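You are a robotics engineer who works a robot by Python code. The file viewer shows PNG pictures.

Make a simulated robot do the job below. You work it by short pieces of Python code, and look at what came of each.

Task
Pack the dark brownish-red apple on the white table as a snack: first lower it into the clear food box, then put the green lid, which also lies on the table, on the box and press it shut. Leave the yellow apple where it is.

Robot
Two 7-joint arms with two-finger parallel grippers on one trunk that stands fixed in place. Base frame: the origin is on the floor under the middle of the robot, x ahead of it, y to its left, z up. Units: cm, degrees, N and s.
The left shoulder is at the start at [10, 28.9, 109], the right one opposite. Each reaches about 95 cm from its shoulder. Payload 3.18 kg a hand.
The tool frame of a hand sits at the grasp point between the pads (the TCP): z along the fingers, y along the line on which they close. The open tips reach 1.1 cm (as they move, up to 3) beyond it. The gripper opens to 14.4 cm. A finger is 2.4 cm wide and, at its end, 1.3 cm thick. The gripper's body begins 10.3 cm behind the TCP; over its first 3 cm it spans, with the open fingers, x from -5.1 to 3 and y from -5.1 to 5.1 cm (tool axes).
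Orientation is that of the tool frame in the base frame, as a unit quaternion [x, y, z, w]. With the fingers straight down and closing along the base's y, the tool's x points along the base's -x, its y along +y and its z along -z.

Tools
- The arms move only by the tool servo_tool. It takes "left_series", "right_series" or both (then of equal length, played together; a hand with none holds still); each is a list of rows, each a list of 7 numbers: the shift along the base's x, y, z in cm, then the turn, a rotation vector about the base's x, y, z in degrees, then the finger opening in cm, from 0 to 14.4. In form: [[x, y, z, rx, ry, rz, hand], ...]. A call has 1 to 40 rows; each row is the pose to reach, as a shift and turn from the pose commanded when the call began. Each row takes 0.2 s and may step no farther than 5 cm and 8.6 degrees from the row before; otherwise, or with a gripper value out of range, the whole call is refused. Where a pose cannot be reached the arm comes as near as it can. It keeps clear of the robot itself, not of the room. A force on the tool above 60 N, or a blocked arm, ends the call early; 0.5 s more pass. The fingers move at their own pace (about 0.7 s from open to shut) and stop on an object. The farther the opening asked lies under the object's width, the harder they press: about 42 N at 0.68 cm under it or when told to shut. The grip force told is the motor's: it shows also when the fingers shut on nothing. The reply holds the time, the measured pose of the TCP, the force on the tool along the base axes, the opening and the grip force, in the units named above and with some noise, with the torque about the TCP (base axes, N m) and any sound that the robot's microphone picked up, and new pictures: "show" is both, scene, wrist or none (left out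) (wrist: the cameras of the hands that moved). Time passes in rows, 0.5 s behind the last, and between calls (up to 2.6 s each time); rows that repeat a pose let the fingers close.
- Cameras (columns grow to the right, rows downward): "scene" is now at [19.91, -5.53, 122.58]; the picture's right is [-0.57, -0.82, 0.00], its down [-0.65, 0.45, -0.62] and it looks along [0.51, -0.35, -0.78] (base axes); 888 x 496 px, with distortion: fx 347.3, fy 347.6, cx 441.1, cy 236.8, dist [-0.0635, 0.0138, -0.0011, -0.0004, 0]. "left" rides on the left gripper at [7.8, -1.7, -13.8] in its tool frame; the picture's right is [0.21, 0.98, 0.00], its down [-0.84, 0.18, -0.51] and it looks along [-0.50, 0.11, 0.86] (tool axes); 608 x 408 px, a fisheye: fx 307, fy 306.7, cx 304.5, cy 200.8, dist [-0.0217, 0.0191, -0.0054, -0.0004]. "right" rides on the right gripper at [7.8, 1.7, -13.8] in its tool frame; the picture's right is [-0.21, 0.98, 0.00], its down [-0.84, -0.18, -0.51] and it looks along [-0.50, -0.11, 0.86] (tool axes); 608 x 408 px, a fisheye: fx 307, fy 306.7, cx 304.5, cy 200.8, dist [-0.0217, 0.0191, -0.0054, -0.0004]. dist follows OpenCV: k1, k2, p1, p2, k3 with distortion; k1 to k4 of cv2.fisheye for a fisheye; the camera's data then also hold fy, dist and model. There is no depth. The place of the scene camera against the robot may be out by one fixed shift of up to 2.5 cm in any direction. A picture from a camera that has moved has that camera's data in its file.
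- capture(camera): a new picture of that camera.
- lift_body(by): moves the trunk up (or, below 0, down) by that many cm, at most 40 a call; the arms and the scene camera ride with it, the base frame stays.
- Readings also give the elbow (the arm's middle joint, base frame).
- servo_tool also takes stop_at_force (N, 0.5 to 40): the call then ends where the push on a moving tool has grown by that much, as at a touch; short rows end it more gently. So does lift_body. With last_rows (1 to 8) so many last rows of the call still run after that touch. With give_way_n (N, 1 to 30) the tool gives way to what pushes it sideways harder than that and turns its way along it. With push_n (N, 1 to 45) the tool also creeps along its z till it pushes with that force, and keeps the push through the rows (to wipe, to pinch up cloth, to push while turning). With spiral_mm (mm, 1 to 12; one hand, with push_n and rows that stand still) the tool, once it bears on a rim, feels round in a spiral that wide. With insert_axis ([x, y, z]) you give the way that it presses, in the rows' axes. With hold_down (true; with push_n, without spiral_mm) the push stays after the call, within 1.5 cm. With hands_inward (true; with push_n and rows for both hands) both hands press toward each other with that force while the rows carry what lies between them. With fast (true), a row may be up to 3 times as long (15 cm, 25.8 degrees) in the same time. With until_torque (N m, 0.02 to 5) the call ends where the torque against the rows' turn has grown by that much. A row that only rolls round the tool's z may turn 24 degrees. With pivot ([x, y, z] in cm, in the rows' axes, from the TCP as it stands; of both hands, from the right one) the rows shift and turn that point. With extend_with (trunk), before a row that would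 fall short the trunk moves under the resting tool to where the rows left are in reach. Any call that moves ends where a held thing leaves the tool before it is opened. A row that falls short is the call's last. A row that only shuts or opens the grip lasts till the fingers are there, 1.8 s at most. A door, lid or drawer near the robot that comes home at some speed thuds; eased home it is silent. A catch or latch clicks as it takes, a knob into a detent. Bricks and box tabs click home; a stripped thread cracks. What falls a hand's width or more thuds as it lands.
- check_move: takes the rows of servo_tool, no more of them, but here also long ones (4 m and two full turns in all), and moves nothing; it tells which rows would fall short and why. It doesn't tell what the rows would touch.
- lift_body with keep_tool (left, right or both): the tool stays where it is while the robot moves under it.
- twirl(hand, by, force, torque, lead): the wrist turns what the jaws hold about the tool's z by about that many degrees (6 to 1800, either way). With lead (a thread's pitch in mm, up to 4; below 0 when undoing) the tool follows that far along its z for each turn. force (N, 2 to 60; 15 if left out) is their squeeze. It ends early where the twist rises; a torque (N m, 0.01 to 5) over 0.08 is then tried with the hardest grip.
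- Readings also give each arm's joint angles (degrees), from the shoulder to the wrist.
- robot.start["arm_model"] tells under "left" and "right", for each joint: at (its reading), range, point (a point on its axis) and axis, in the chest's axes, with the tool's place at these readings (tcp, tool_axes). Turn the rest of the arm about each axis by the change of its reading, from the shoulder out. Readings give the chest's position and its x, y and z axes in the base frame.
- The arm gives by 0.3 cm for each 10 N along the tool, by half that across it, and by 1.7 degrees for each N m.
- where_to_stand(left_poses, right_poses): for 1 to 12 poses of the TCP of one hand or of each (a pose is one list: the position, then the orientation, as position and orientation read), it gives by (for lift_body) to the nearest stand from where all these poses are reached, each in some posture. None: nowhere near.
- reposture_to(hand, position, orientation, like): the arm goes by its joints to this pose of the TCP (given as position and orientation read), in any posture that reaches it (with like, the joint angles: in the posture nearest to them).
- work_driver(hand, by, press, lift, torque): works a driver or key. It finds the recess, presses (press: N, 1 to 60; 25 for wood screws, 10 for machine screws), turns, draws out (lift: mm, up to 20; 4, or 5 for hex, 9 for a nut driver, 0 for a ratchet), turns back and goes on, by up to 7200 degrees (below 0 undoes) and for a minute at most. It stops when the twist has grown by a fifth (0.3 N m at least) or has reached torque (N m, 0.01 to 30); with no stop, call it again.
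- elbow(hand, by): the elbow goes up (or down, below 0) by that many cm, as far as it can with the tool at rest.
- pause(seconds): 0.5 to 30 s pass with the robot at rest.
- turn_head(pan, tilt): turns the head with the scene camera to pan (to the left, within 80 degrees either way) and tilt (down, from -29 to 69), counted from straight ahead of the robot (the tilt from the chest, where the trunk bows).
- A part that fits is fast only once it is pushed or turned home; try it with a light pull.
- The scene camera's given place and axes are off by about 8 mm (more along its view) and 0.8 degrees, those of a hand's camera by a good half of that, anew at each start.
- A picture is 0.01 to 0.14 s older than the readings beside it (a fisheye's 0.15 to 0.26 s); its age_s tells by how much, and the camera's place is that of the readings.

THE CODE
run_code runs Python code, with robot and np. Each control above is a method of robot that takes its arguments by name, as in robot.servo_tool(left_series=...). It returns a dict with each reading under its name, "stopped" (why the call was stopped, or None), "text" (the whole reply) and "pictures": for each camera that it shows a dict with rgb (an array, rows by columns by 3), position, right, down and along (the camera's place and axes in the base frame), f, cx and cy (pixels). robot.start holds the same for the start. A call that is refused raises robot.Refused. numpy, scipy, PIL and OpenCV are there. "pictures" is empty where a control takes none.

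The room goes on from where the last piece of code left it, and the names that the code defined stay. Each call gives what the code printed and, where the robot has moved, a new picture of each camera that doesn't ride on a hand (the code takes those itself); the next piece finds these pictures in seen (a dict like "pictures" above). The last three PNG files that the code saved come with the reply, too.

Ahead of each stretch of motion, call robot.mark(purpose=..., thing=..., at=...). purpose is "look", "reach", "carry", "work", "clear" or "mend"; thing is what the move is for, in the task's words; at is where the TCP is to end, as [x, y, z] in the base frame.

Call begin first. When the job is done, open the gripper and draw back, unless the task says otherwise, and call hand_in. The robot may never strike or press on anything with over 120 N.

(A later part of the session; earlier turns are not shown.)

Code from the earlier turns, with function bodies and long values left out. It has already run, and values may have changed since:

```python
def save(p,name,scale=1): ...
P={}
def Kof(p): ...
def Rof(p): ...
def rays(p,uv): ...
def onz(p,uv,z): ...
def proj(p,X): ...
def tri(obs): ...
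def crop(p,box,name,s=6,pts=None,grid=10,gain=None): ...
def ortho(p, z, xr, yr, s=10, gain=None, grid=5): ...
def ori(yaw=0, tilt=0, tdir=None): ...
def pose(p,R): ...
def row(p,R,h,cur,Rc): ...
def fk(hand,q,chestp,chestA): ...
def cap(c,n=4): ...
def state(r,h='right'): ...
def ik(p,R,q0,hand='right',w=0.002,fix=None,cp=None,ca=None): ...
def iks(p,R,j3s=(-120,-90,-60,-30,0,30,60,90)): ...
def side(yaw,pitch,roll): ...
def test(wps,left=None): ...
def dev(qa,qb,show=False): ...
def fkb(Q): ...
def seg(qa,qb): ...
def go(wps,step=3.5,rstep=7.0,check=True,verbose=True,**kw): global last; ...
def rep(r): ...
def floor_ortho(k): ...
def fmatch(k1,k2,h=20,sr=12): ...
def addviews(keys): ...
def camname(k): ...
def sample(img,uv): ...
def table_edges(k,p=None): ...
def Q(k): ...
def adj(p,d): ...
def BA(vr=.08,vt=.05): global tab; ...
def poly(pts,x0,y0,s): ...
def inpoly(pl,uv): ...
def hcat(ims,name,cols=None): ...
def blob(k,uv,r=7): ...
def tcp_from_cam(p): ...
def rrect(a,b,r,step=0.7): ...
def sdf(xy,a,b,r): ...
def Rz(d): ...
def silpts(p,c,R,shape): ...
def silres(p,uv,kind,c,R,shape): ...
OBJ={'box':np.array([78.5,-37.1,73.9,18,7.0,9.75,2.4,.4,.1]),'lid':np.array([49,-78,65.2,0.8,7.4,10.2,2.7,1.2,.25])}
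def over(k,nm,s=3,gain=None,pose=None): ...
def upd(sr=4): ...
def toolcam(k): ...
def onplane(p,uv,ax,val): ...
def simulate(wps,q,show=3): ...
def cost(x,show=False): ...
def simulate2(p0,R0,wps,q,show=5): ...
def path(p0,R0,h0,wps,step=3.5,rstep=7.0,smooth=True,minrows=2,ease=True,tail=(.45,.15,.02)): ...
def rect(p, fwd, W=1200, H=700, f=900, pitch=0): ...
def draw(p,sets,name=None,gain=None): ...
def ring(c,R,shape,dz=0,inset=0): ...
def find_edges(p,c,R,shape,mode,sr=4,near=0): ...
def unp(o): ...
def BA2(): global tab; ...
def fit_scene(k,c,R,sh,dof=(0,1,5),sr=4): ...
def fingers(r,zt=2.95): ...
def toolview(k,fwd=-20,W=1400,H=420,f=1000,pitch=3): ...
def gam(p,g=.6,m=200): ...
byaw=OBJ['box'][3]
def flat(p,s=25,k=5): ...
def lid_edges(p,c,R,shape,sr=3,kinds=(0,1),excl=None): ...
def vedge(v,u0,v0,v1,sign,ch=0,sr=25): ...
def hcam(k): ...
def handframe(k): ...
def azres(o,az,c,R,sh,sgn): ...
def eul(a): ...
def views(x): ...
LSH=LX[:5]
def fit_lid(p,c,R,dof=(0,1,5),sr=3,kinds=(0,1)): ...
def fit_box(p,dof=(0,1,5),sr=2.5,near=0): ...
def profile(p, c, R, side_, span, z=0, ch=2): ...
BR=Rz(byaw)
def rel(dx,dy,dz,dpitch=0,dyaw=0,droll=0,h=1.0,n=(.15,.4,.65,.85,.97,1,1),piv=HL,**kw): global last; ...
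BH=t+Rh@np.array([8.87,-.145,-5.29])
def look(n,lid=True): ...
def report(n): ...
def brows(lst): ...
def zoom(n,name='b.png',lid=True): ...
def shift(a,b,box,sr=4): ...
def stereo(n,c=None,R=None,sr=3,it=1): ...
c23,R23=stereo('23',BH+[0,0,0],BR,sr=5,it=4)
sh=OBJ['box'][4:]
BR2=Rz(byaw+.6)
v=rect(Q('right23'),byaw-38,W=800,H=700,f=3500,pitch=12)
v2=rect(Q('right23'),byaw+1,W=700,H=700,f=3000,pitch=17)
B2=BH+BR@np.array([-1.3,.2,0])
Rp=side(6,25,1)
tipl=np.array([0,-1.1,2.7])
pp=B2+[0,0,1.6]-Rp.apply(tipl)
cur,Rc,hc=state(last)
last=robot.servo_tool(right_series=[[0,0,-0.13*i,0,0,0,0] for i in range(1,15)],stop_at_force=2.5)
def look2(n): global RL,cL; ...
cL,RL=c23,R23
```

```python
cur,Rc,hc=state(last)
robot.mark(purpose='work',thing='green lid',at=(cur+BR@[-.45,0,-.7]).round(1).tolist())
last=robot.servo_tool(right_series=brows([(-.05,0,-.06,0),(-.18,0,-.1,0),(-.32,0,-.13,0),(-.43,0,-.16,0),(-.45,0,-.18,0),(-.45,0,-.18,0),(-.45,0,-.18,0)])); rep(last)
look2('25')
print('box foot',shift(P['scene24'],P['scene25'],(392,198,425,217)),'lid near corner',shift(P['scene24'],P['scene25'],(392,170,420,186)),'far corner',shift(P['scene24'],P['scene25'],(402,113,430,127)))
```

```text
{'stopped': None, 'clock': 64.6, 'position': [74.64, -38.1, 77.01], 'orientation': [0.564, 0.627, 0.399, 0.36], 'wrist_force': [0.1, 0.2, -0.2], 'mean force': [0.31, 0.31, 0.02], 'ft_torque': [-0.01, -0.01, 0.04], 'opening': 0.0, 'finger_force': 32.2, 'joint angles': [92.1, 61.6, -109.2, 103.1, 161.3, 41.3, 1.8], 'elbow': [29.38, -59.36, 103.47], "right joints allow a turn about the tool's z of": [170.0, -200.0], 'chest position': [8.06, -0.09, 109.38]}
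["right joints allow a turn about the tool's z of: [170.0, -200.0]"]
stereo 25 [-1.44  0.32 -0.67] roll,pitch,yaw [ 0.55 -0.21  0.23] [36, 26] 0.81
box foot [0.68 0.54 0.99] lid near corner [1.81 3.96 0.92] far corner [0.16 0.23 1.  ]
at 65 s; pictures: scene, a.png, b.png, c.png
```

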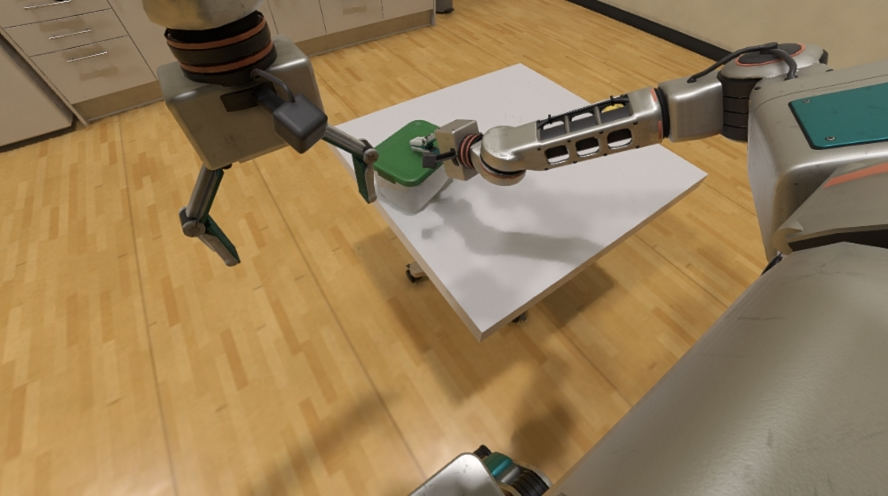

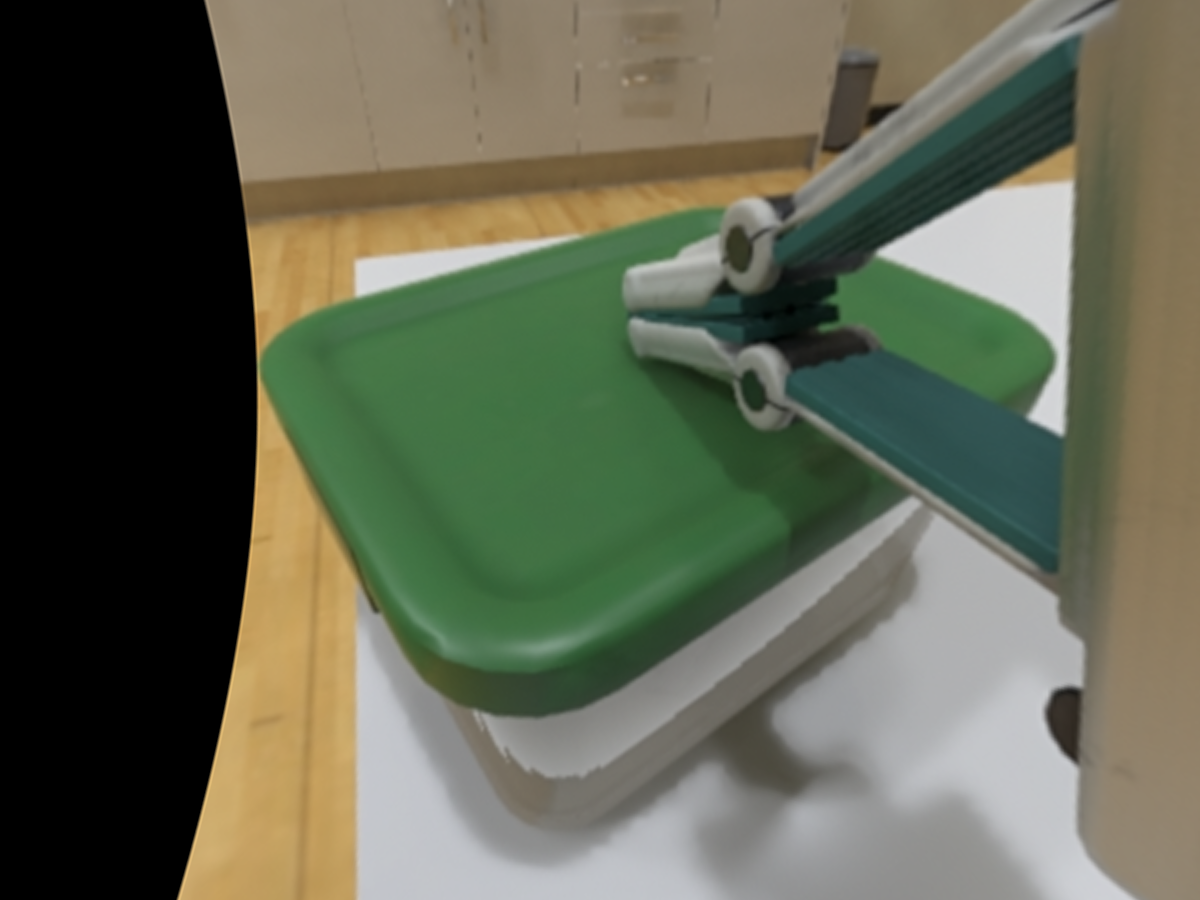

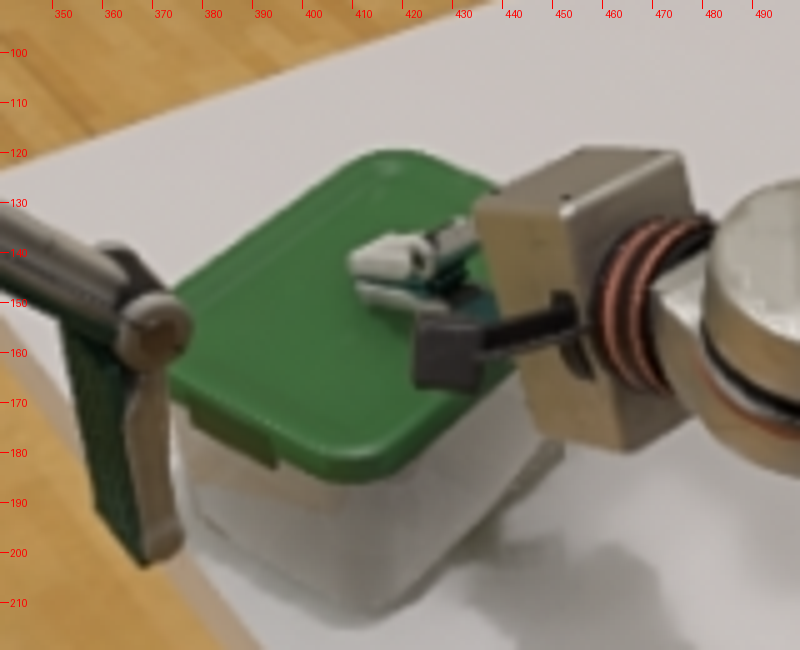

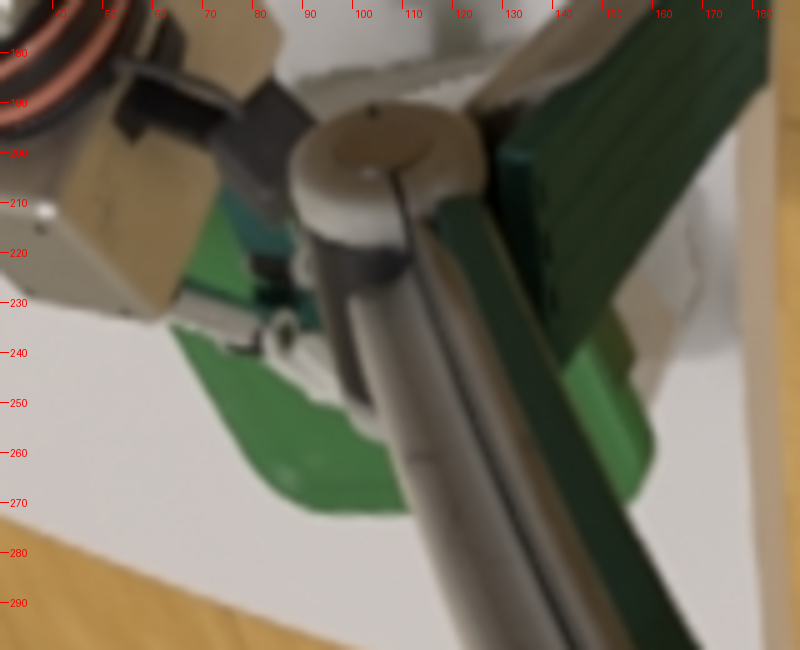

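```python
cur,Rc,hc=state(last)
robot.mark(purpose='work',thing='green lid',at=(cur+[0,0,-.7]).round(1).tolist())
last=robot.servo_tool(right_series=[[0,0,-0.1*i,0,0,0,0] for i in range(1,17)],stop_at_force=28); rep(last)
look2('26')
print('box foot',shift(P['scene25'],P['scene26'],(392,198,425,217)),'lid near corner',shift(P['scene25'],P['scene26'],(392,174,420,190)),'far corner',shift(P['scene25'],P['scene26'],(402,113,430,127)))
```

```text
{'stopped': None, 'clock': 68.1, 'position': [74.64, -38.11, 76.48], 'orientation': [0.56, 0.625, 0.405, 0.365], 'wrist_force': [-4.2, -2.0, 17.8], 'ft_torque': [0.01, -0.23, -0.01], 'opening': 0.0, 'finger_force': 32.7, 'joint angles': [89.8, 61.3, -107.9, 102.2, 157.9, 41.3, 3.9], 'elbow': [29.62, -59.57, 103.21], "right joints allow a turn about the tool's z of": [180.0, -200.0], 'chest position': [7.93, 0.05, 109.43]}
["right joints allow a turn about the tool's z of: [180.0, -200.0]", 'heard: snap']
stereo 26 [-1.31  0.19 -0.95] roll,pitch,yaw [ 0.21 -0.14  0.29] [36, 26] 0.23
box foot [-0.22  0.09  1.  ] lid near corner [-0.13  0.58  0.99] far corner [-0.23  0.82  1.  ]
at 68 s; pictures: scene, a.png, b.png, c.png
```

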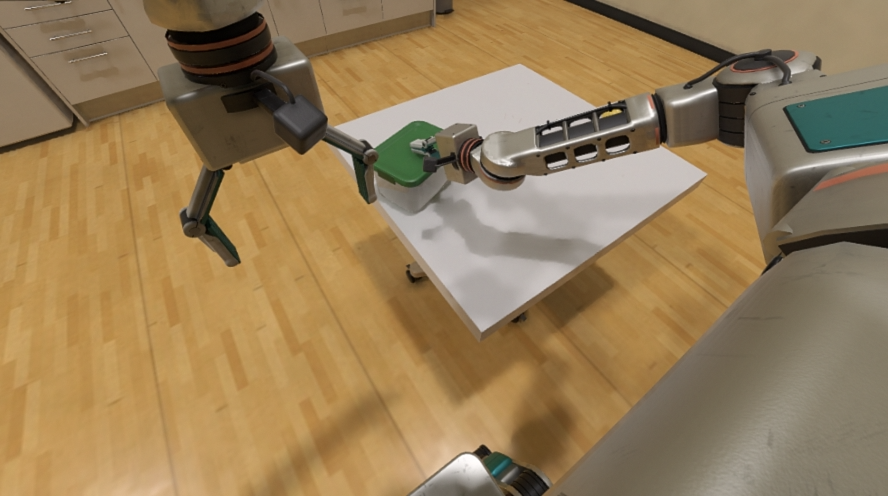

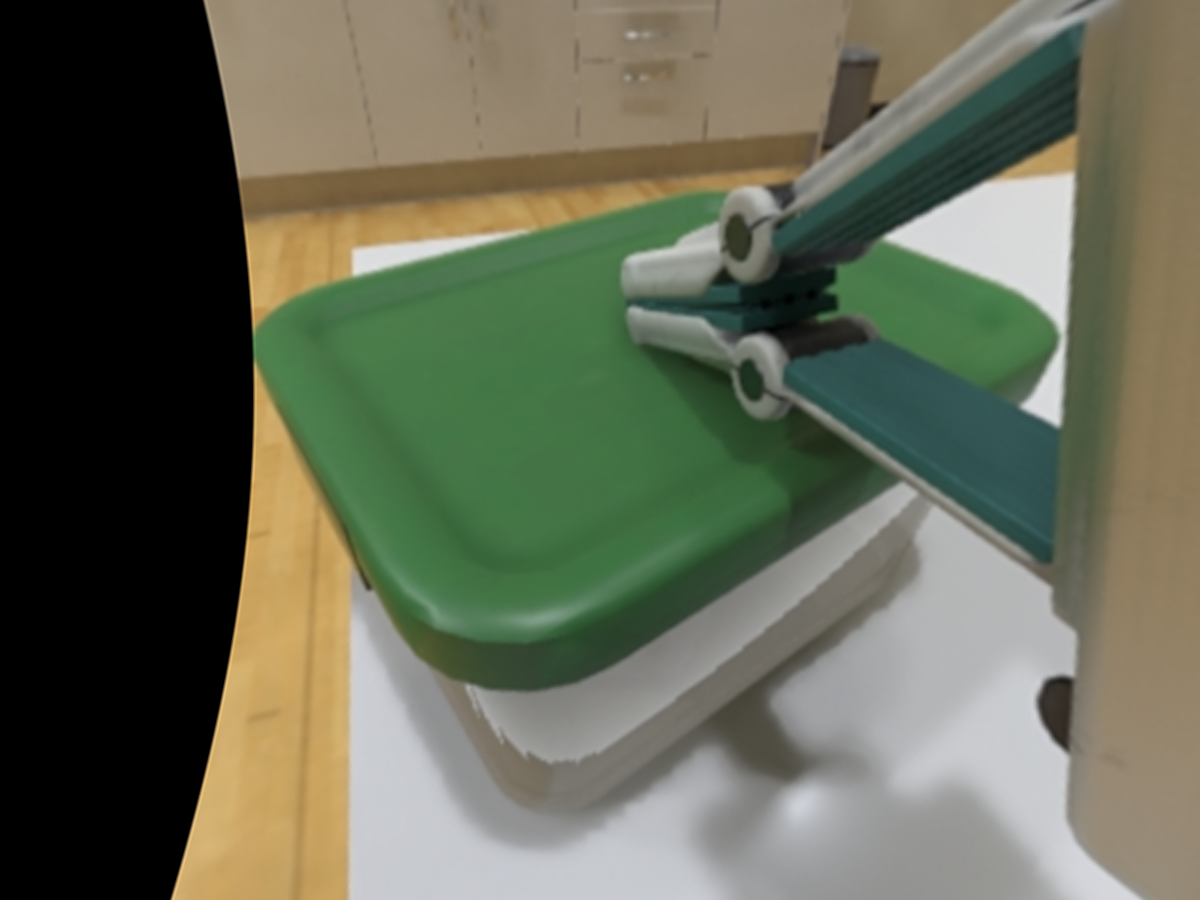

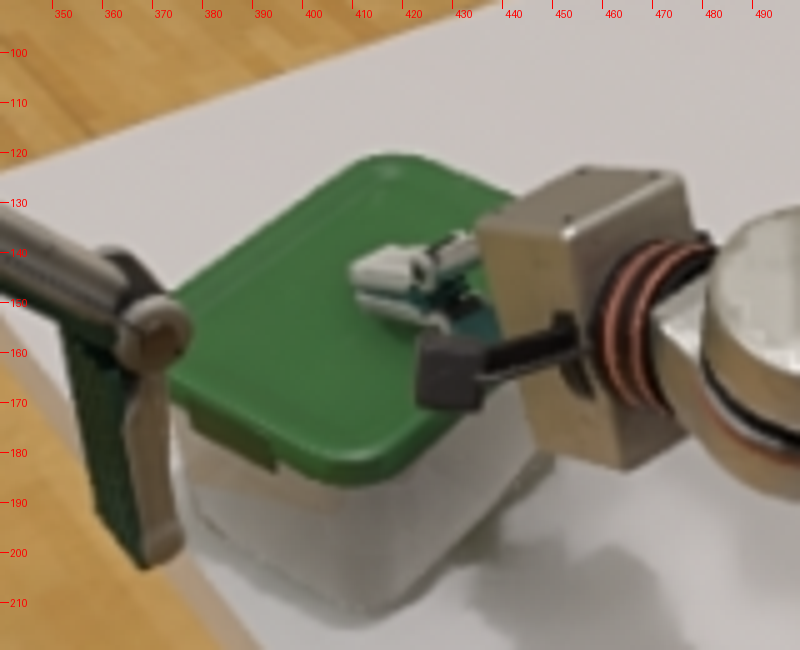

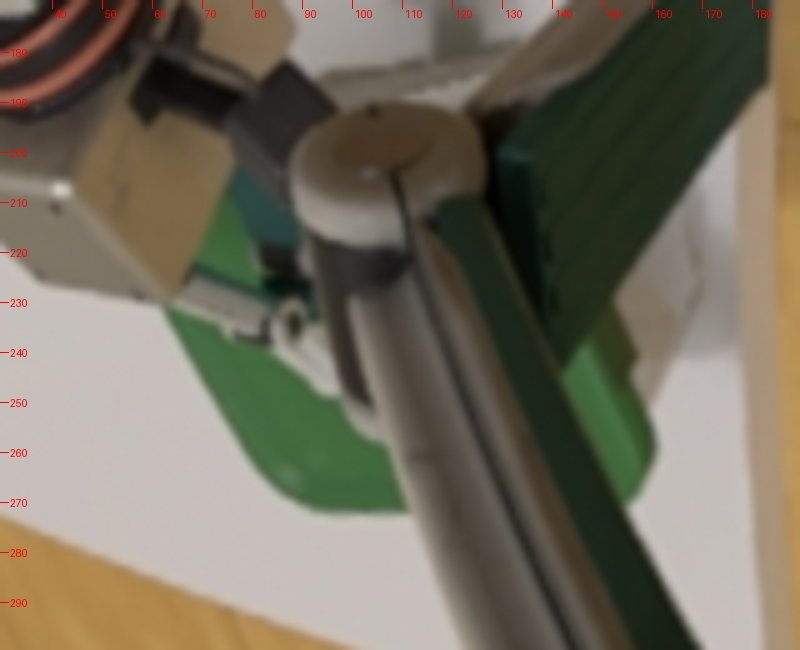

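```python
last=robot.servo_tool(right_series=[[-0.03*i,-0.01*i,-0.13*i,0,0,0,0] for i in range(1,7)],stop_at_force=16); rep(last)
look2('27')
print('box foot',shift(P['scene26'],P['scene27'],(392,198,425,217)),'lid near corner',shift(P['scene26'],P['scene27'],(392,174,420,190)),'far corner',shift(P['scene26'],P['scene27'],(402,113,430,127)))
```

```text
{'stopped': None, 'clock': 69.6, 'position': [74.67, -38.06, 76.35], 'orientation': [0.557, 0.622, 0.408, 0.369], 'wrist_force': [-3.2, -1.7, 28.4], 'ft_torque': [0.04, -0.39, 0.03], 'opening': 0.0, 'finger_force': 32.3, 'joint angles': [88.6, 61.2, -107.1, 101.8, 155.8, 41.6, 5.1], 'elbow': [29.32, -59.16, 102.46], "right joints allow a turn about the tool's z of": [180.0, -200.0], 'chest position': [7.89, 0.03, 109.39]}
["right joints allow a turn about the tool's z of: [180.0, -200.0]"]
stereo 27 [-1.24  0.14 -1.04] roll,pitch,yaw [ 0.13 -0.12  0.27] [37, 29] 0.27
box foot [-0.04  0.01  1.  ] lid near corner [-0.1   0.06  1.  ] far corner [-0.09  0.21  1.  ]
at 70 s; pictures: scene, a.png, b.png, c.png
```

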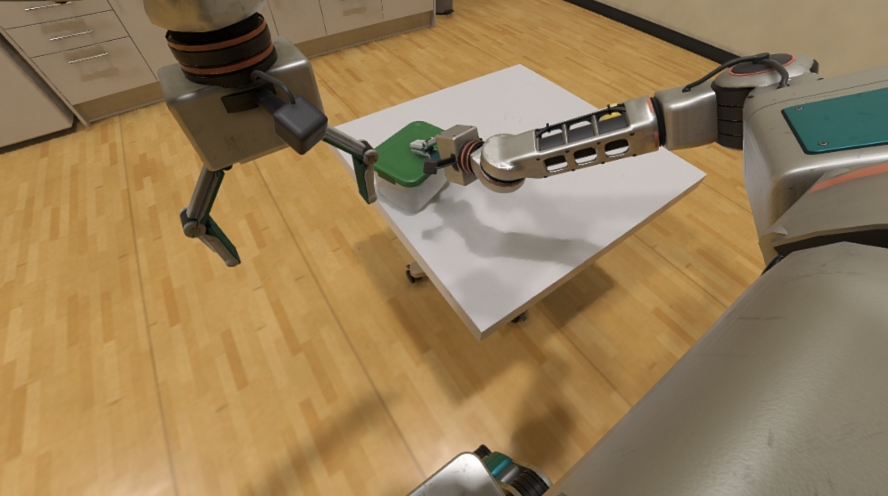

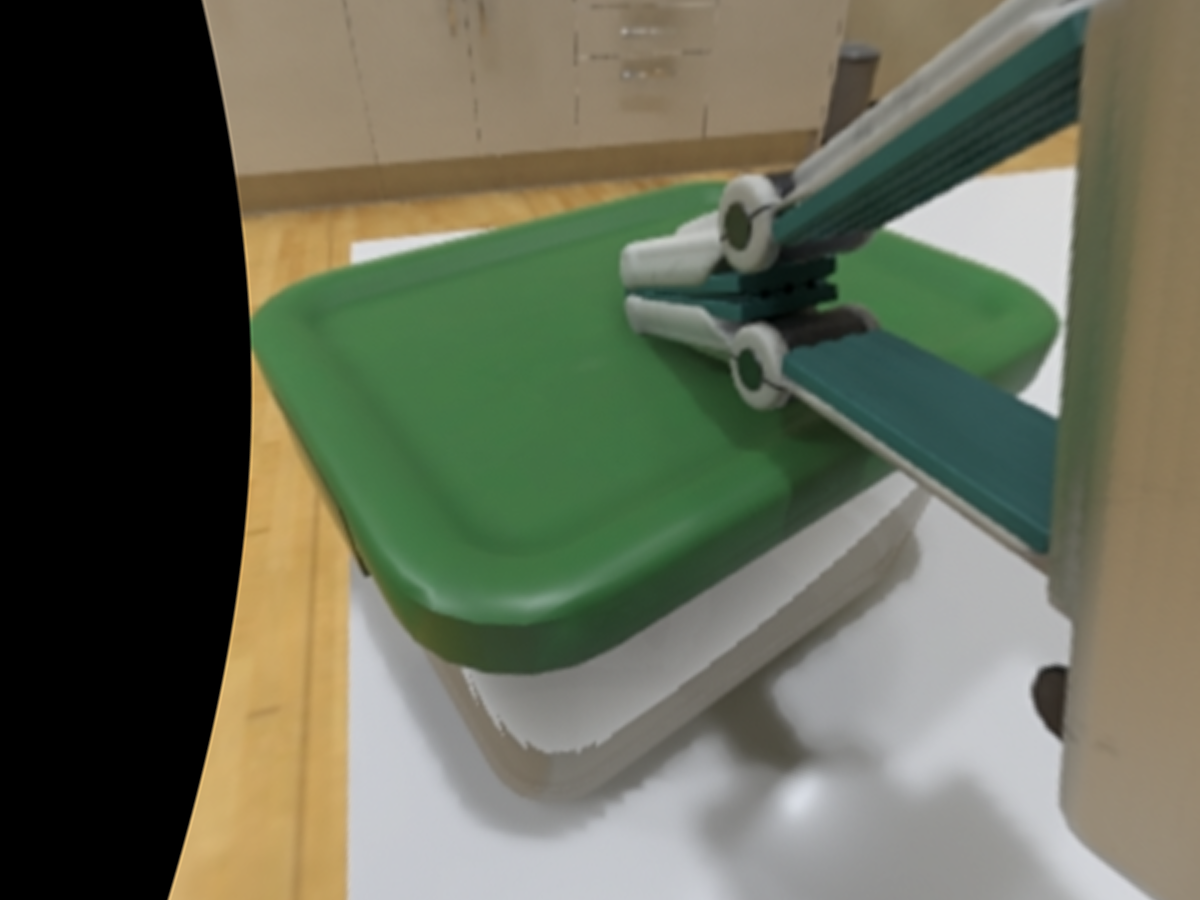

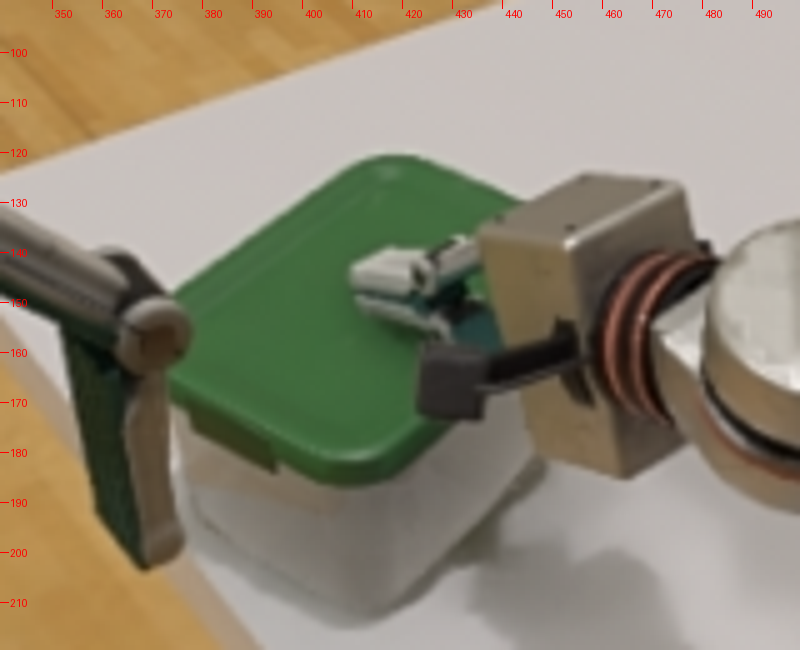

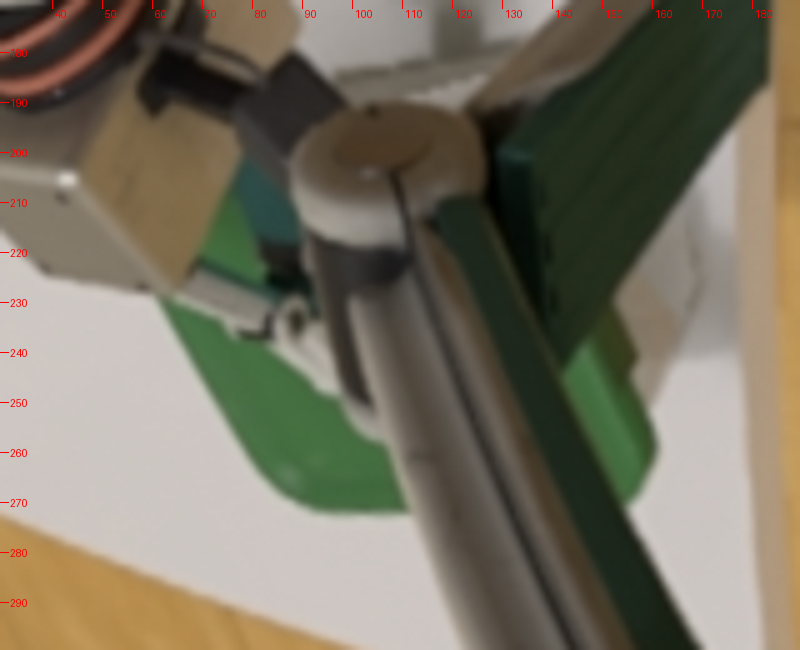

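```python
cur,Rc,hc=state(last)
cmd=np.array([74.64-.18,-38.1-.06,77.05-1.6-.78])
Rq=side(byaw,5,1); lowtip=np.array([0,-1.75,2.95])
pq=BH+BR@np.array([-8.77-.9,.2,-1.6])-Rq.apply(lowtip); print(pq)
robot.mark(purpose='reach',thing='green lid',at=(pq+BR@[1.4,0,0]).round(1).tolist())
rows=path(cmd,Rp,0,[(cmd+[0.1,0,4.6],Rp,0),(cmd+[-3,-1,5.0],side(9,20,1),0),(pq+BR@[-1.2,0,3.8],side(16,9,1),1.5),(pq+BR@[-.8,0,.8],Rq,3.5),(pq,Rq,3.5)],step=2,rstep=5)
print(len(rows),robot.check_move(right_series=rows)['text'])
last=robot.servo_tool(right_series=rows); rep(last)
look('28',lid=False); cL,RL=stereo('28',cL,RL,sr=4,it=3)
v=rect(Q('right28'),byaw-21,W=1400,H=1000,f=1100,pitch=14)
draw(v,[('yellow',ring(cL,RL,LSH)),('magenta',fingers(last))],'a.png')
```

```text
[ 66.52328664 -41.13922744  74.60132046]
13 every row is in reach
{'stopped': None, 'clock': 72.7, 'position': [66.52, -41.06, 74.61], 'orientation': [0.43, 0.599, 0.549, 0.393], 'wrist_force': [0.5, 0.5, 0.5], 'ft_torque': [0.0, -0.05, -0.01], 'opening': 3.43, 'finger_force': 0.0, 'joint angles': [68.0, 70.9, -100.1, 99.6, 86.3, 46.2, 54.1], 'elbow': [21.58, -62.36, 99.81], "right joints allow a turn about the tool's z of": [110.0, -220.0], 'chest position': [8.19, -0.11, 109.23]}
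["right joints allow a turn about the tool's z of: [110.0, -220.0]"]
stereo 28 [-1.33  0.27 -0.88] roll,pitch,yaw [ 0.59 -0.19  0.84] [56, 42] 0.97
at 73 s; pictures: scene, b.png, c.png, a.png
```

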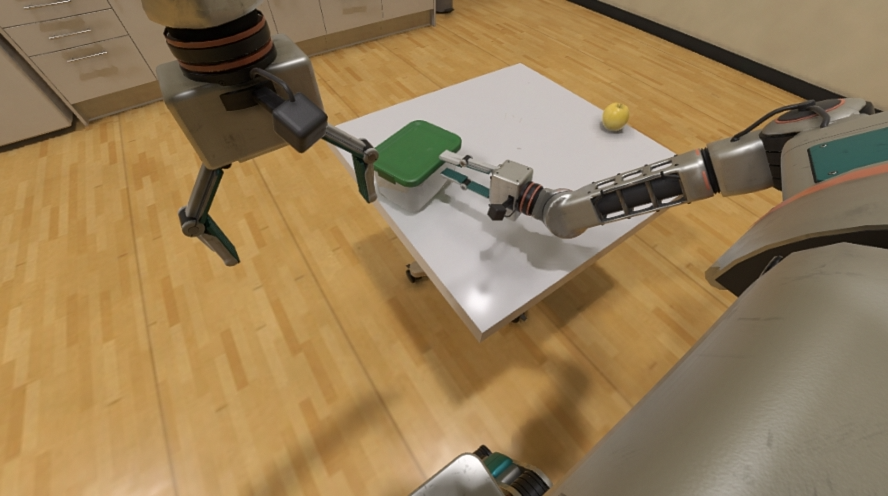

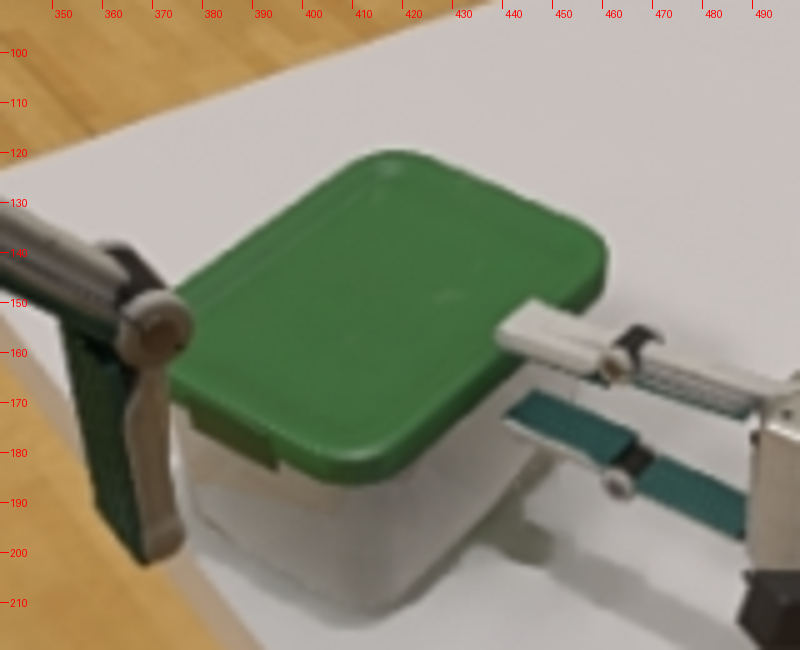

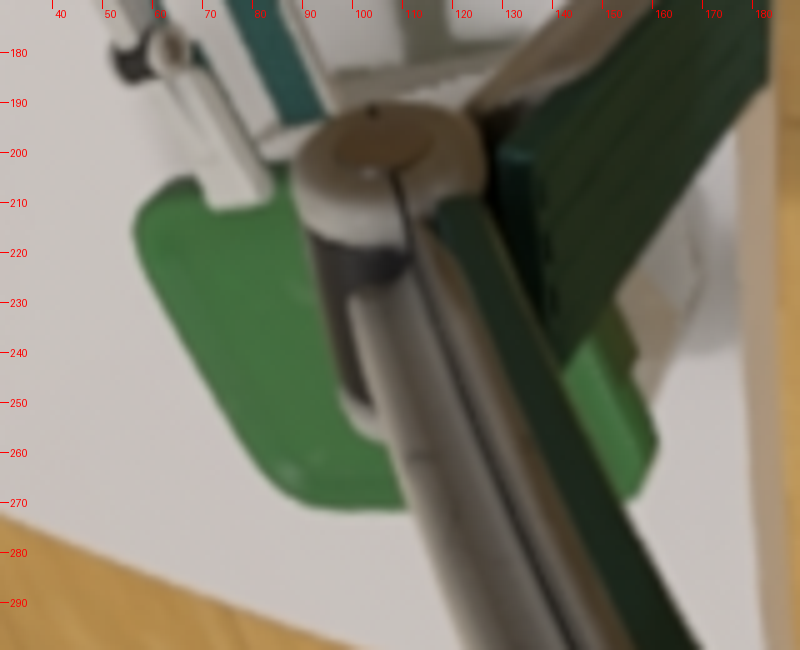

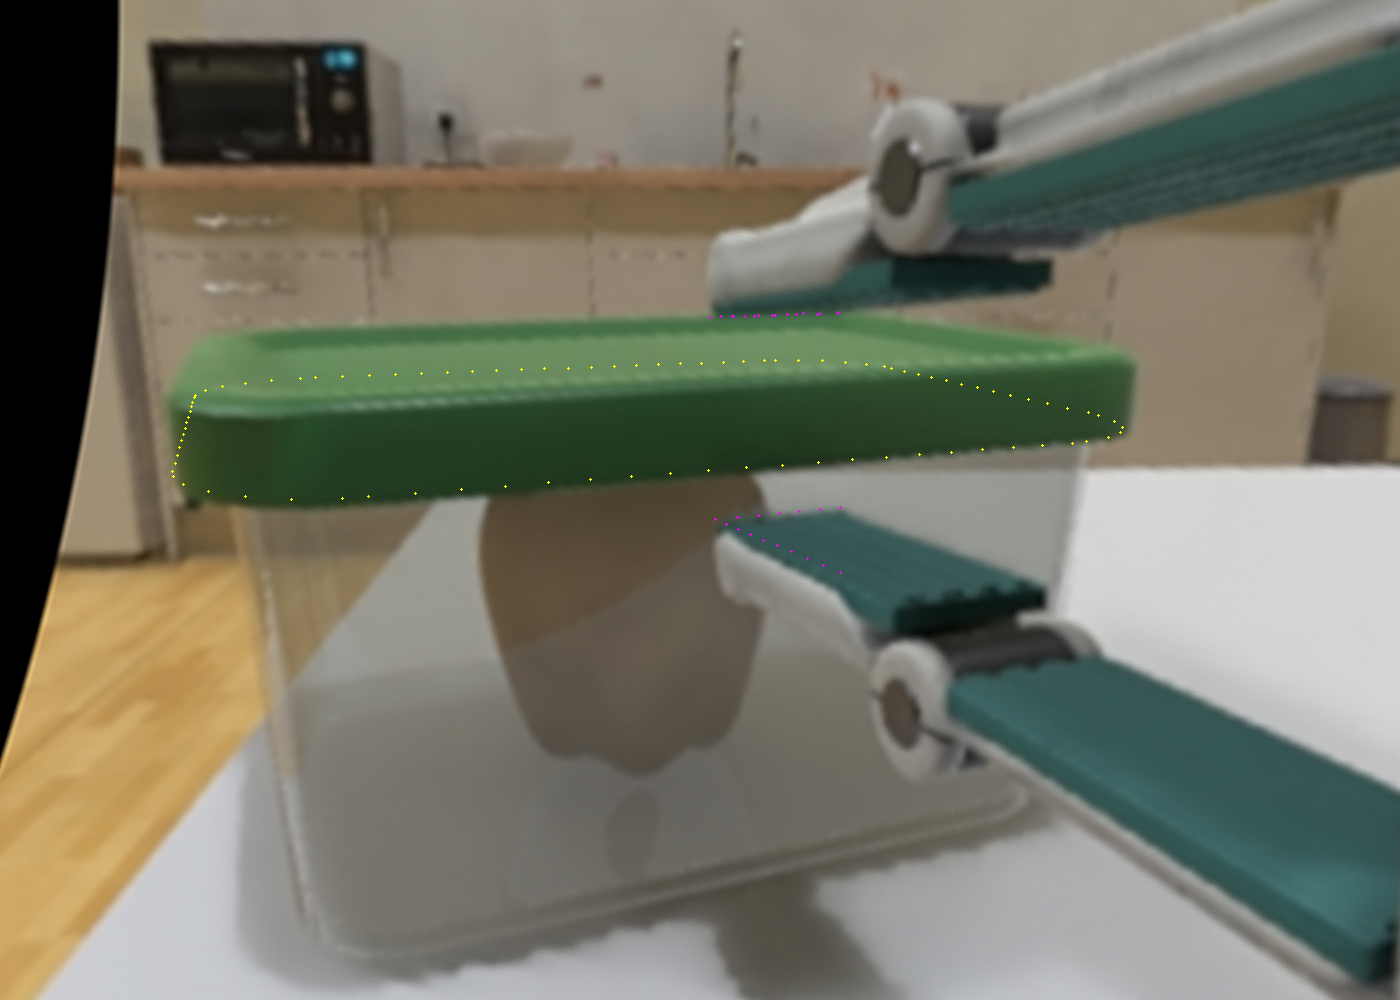

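```python
cur,Rc,hc=state(last)
robot.mark(purpose='work',thing='green lid',at=(cur+BR@[1.4,0,1.3]).round(1).tolist())
last=robot.servo_tool(right_series=brows([(.3,0,0,3.5),(.8,0,.1,3.5),(1.15,0,.3,3.5),(1.2,0,.55,3.5),(1.2,0,.8,3.5),(1.3,0,1.05,3.5),(1.4,0,1.25,3.5),(1.42,0,1.3,3.5),(1.42,0,1.3,3.5),(1.42,0,1.3,3.5)]),stop_at_force=6); rep(last)
look('29',lid=False); c29,R29=stereo('29',cL,RL,sr=4,it=3)
hcat([draw(rect(Q('right'+n),byaw-21,W=800,H=640,f=750,pitch=20),[]) for n in ('28','29')],'a.png')
print('box foot',shift(P['scene28'],P['scene29'],(392,198,425,217)),'lid near corner',shift(P['scene28'],P['scene29'],(392,174,420,190)),'far corner',shift(P['scene28'],P['scene29'],(402,113,430,127)))
```

```text
{'stopped': None, 'clock': 74.8, 'position': [67.92, -40.49, 75.71], 'orientation': [0.431, 0.6, 0.548, 0.392], 'wrist_force': [0.8, 0.8, -2.2], 'mean force': [-0.38, 0.16, -1.73], 'ft_torque': [-0.02, 0.05, 0.01], 'opening': 3.5, 'finger_force': 0.8, 'joint angles': [69.3, 70.4, -98.9, 99.7, 89.2, 43.4, 53.4], 'elbow': [21.91, -62.28, 99.88], "right joints allow a turn about the tool's z of": [120.0, -220.0], 'chest position': [8.2, -0.12, 109.23]}
["right joints allow a turn about the tool's z of: [120.0, -220.0]"]
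stereo 29 [-1.03  0.17 -0.73] roll,pitch,yaw [0.33 1.75 0.58] [58, 38] 0.93
box foot [-0.7  -0.63  0.99] lid near corner [-1.26 -2.    0.98] far corner [-0.43 -0.42  1.  ]
at 75 s; pictures: scene, b.png, c.png, a.png
```

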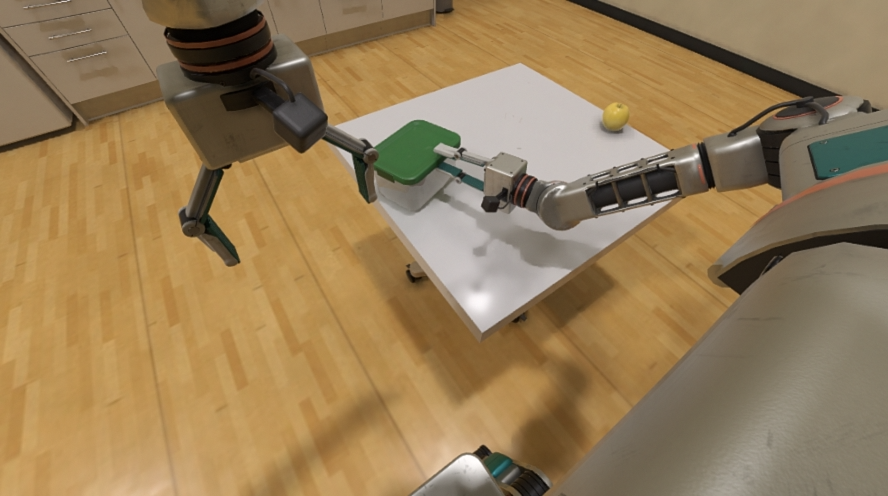

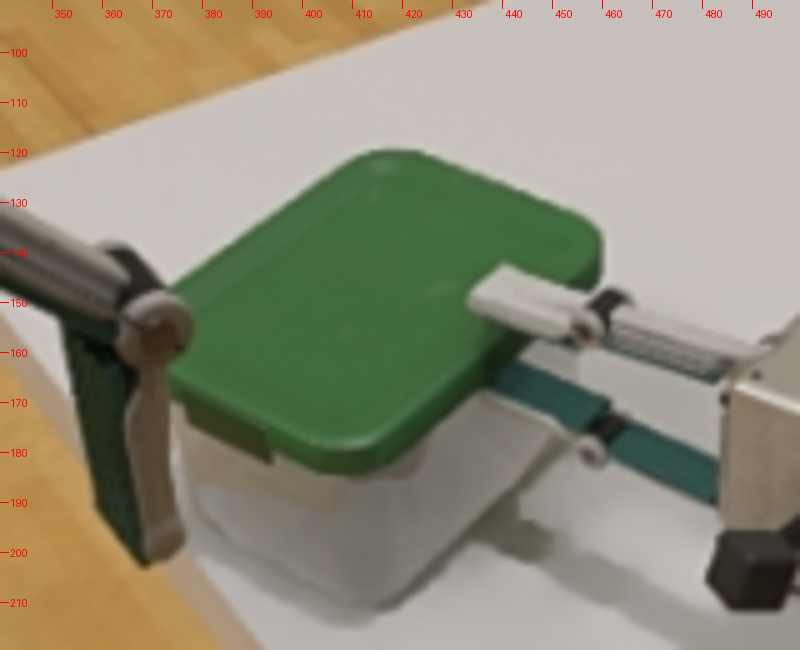

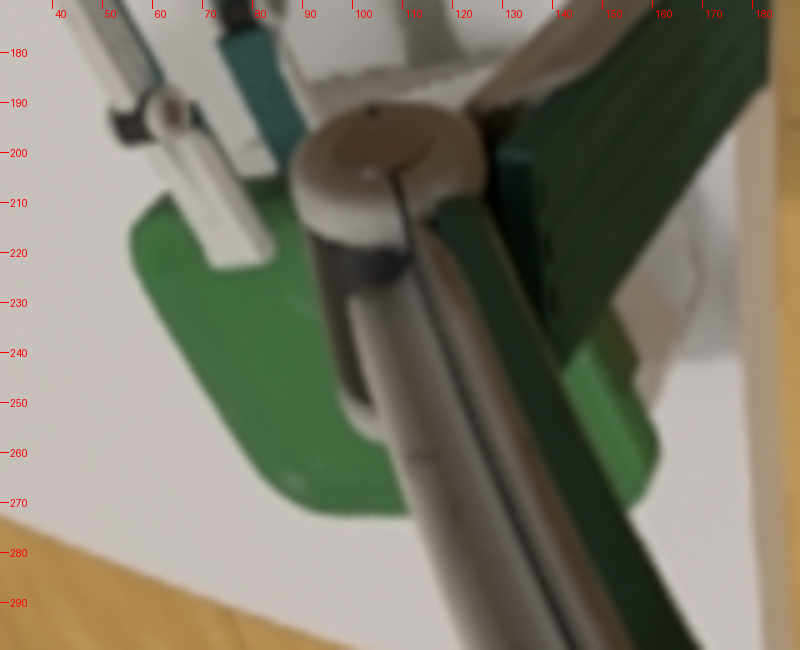

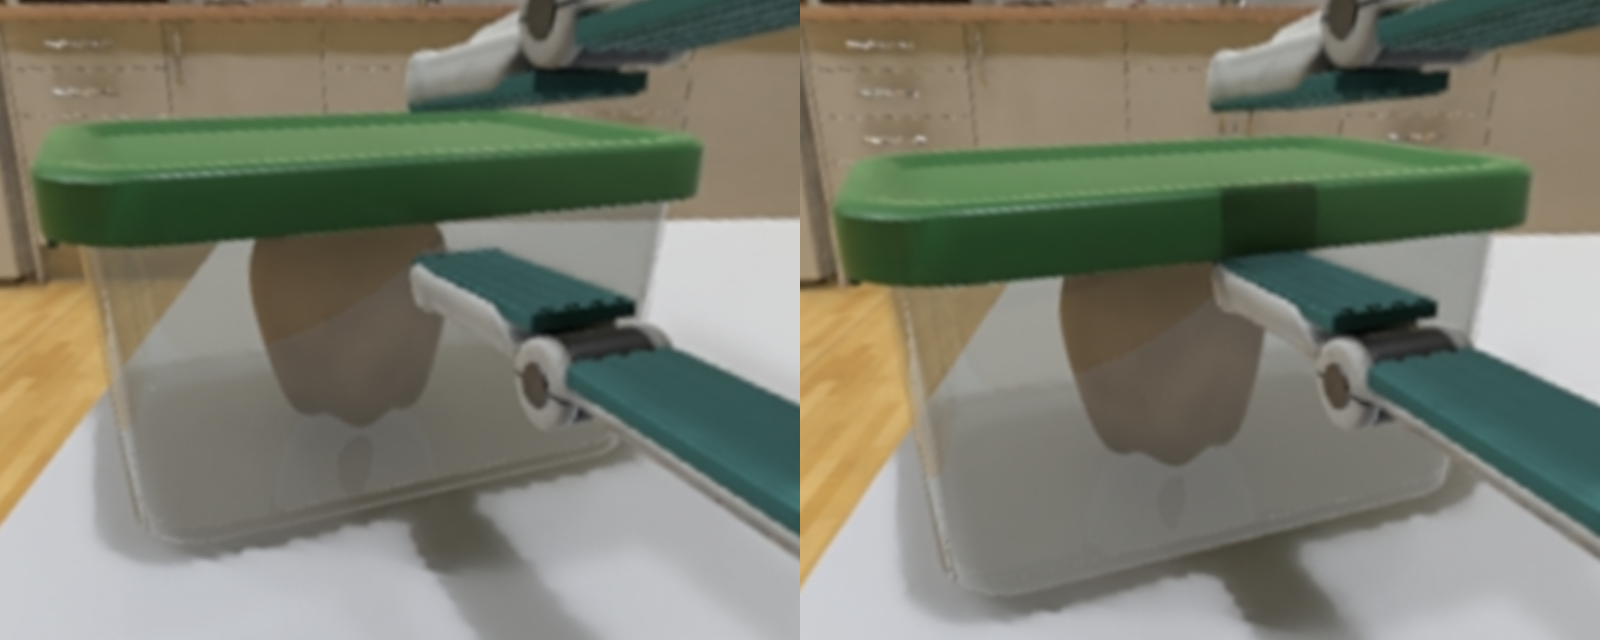

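```python
cur,Rc,hc=state(last)
pe=cur+BR@np.array([-13,0,8])
robot.mark(purpose='clear',thing='green lid',at=pe.round(1).tolist())
rows=brows([(-.08,0,-.15,3.5),(-.2,0,-.45,3.5),(-.3,0,-.85,3.5),(-.9,0,-1.1,3.5),(-2.2,0,-1.1,3.5),(-4.2,0,-.4,4),(-6.5,0,1.3,5.5),(-8.8,0,3.5,7.5),(-10.8,0,5.7,10),(-12.2,0,7.2,12.5),(-12.9,0,7.9,14.4),(-13,0,8,14.4)])
print(robot.check_move(right_series=rows)['text'])
last=robot.servo_tool(right_series=rows); rep(last)
look('30',lid=False); c30,R30=stereo('30',cL,RL,sr=4,it=3)
draw(rect(Q('right30'),byaw-16,W=1200,H=900,f=1400,pitch=24),[],'a.png')
print('box foot',shift(P['scene28'],P['scene30'],(392,198,425,217)),'lid near corner',shift(P['scene28'],P['scene30'],(392,174,420,190)),'far corner',shift(P['scene28'],P['scene30'],(402,113,430,127)),'right corner',shift(P['scene28'],P['scene30'],(448,130,466,146)))
for n in ('25','26','27','28'):
    print(n,'vs now: table',shift(P['scene'+n],P['scene30'],(505,55,535,78)),shift(P['scene'+n],P['scene30'],(468,318,495,345)),'foot',shift(P['scene'+n],P['scene30'],(392,198,425,217)),'near',shift(P['scene'+n],P['scene30'],(392,174,420,190)),'far',shift(P['scene'+n],P['scene30'],(402,113,430,127)))
print('yellow',shift(P['scene8'],P['scene30'],(598,98,632,136)),shift(P['scene8'],P['scene30'],(505,55,535,78)))
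```

```text
every row is in reach
{'stopped': None, 'clock': 77.6, 'position': [55.59, -44.7, 83.86], 'orientation': [0.431, 0.6, 0.548, 0.393], 'wrist_force': [-0.2, 0.3, 0.4], 'ft_torque': [-0.01, -0.01, -0.01], 'opening': 14.4, 'finger_force': 0.1, 'joint angles': [65.5, 94.6, -97.0, 122.0, 82.7, 43.8, 56.0], 'elbow': [9.91, -65.52, 108.34], "right joints allow a turn about the tool's z of": [110.0, -220.0], 'chest position': [8.19, -0.11, 109.23]}
["right joints allow a turn about the tool's z of: [110.0, -220.0]"]
stereo 30 [-1.37  0.09 -0.98] roll,pitch,yaw [-0.01 -0.3   0.46] [64, 46] 0.54
box foot [0.48 0.18 1.  ] lid near corner [0.4  0.22 1.  ] far corner [0.42 0.21 1.  ] right corner [0.48 0.2  1.  ]
25 vs now: table [ 0.15 -0.11  1.  ] [ 0.25 -0.01  0.99] foot [0.5 0.2 1. ] near [0.59 0.64 0.99] far [0.39 0.52 1.  ]
26 vs now: table [ 0.32 -0.62  1.  ] [0.58 0.34 0.99] foot [0.57 0.16 1.  ] near [0.65 0.05 1.  ] far [ 0.58 -0.28  1.  ]
27 vs now: table [ 0.51 -0.91  1.  ] [0.64 0.47 0.99] foot [0.59 0.1  1.  ] near [ 0.76 -0.02  1.  ] far [ 0.66 -0.52  1.  ]
28 vs now: table [0.02 0.   1.  ] [ 0.04 -0.01  1.  ] foot [0.48 0.18 1.  ] near [0.4  0.22 1.  ] far [0.42 0.21 1.  ]
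yellow [ 0.61 -0.23  0.99] [ 0.4  -0.23  1.  ]
at 78 s; pictures: scene, b.png, c.png, a.png
```

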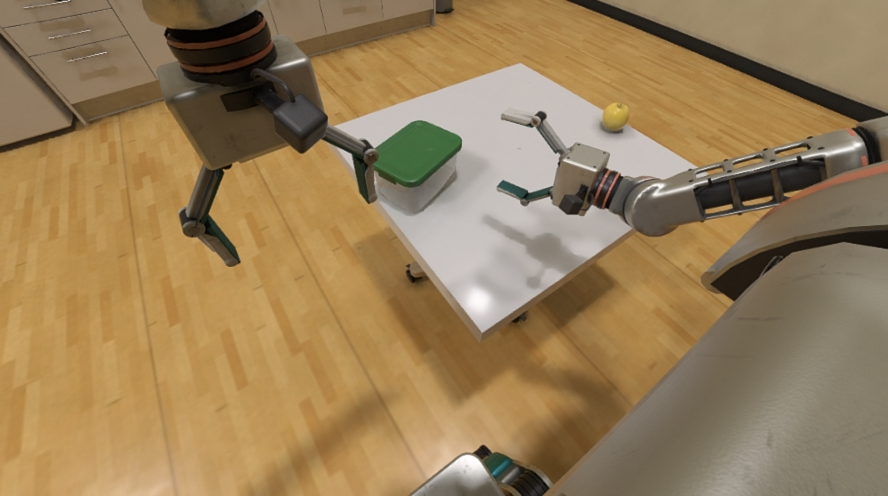

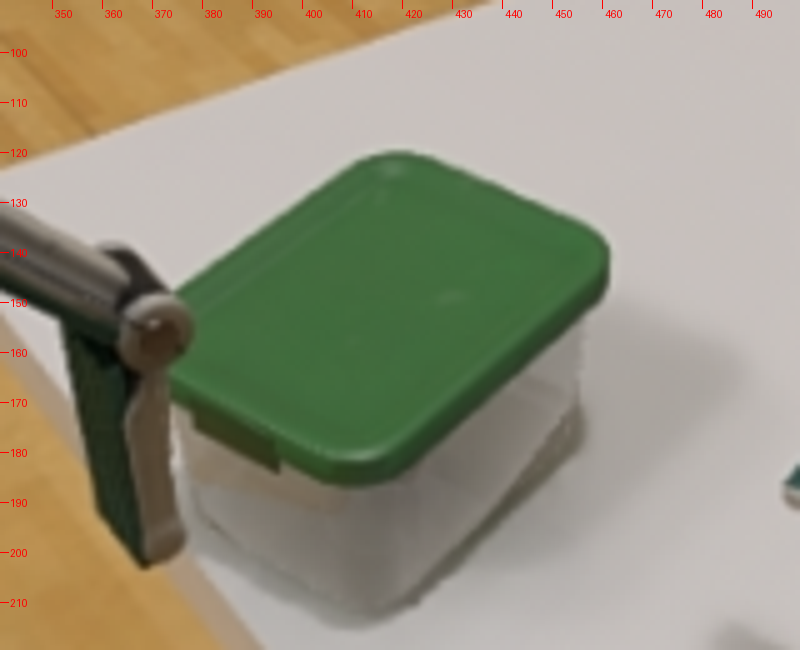

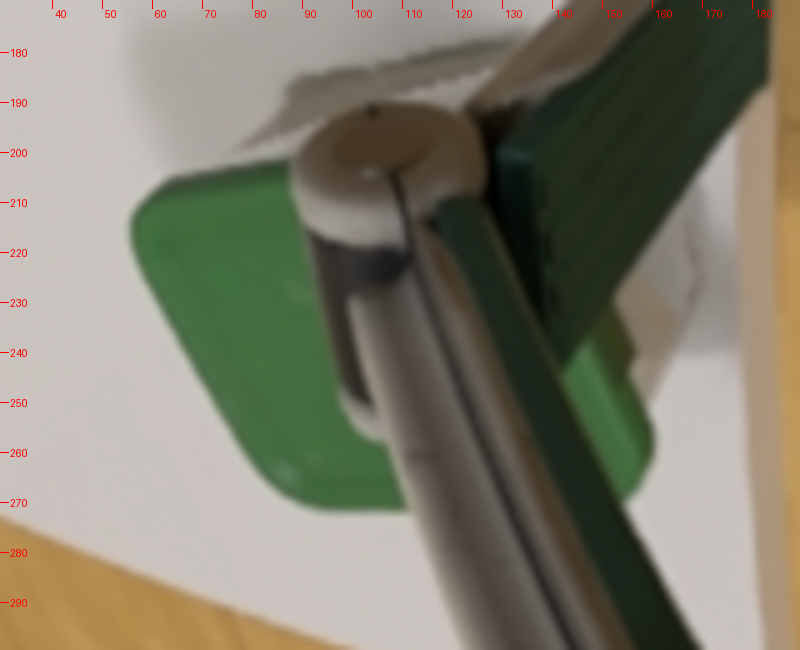

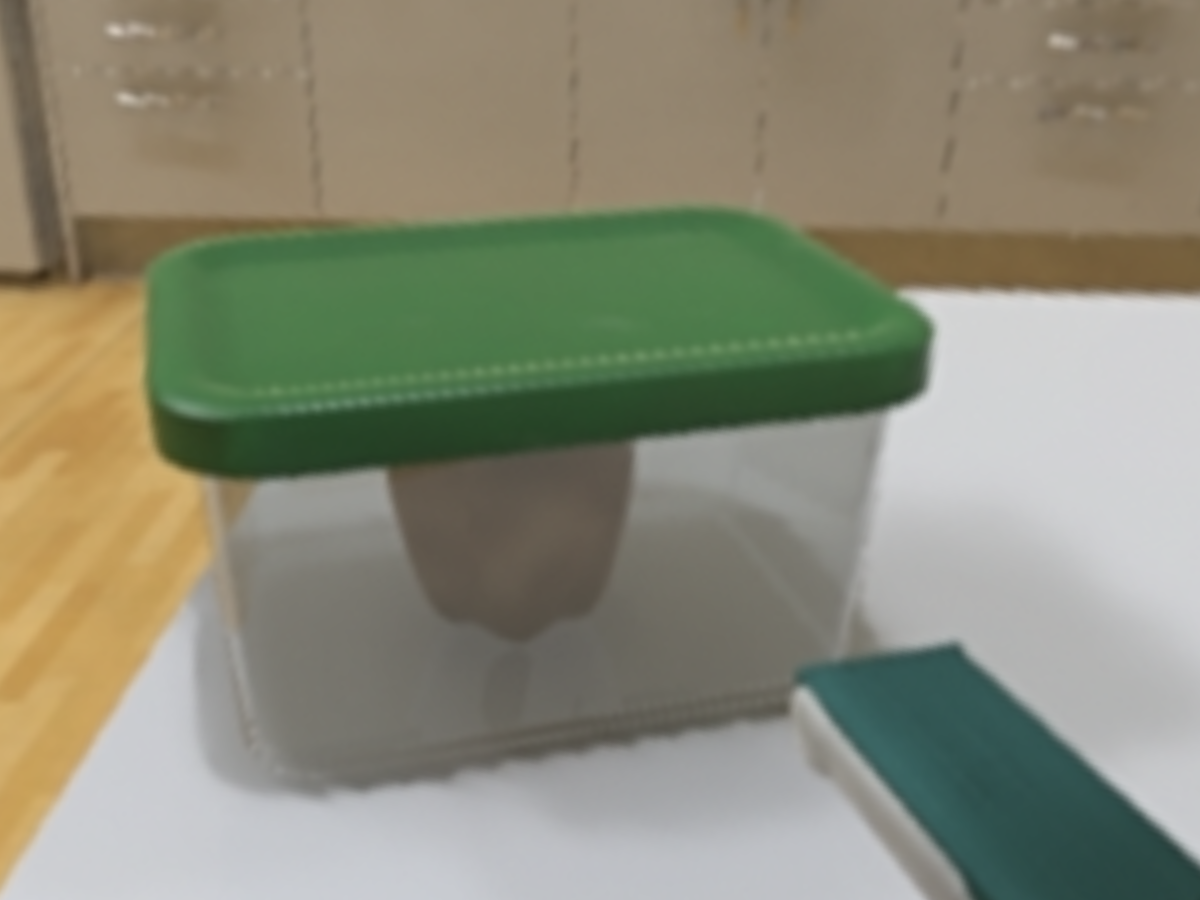

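Request:
hand_in()

```text
Handed in.
```

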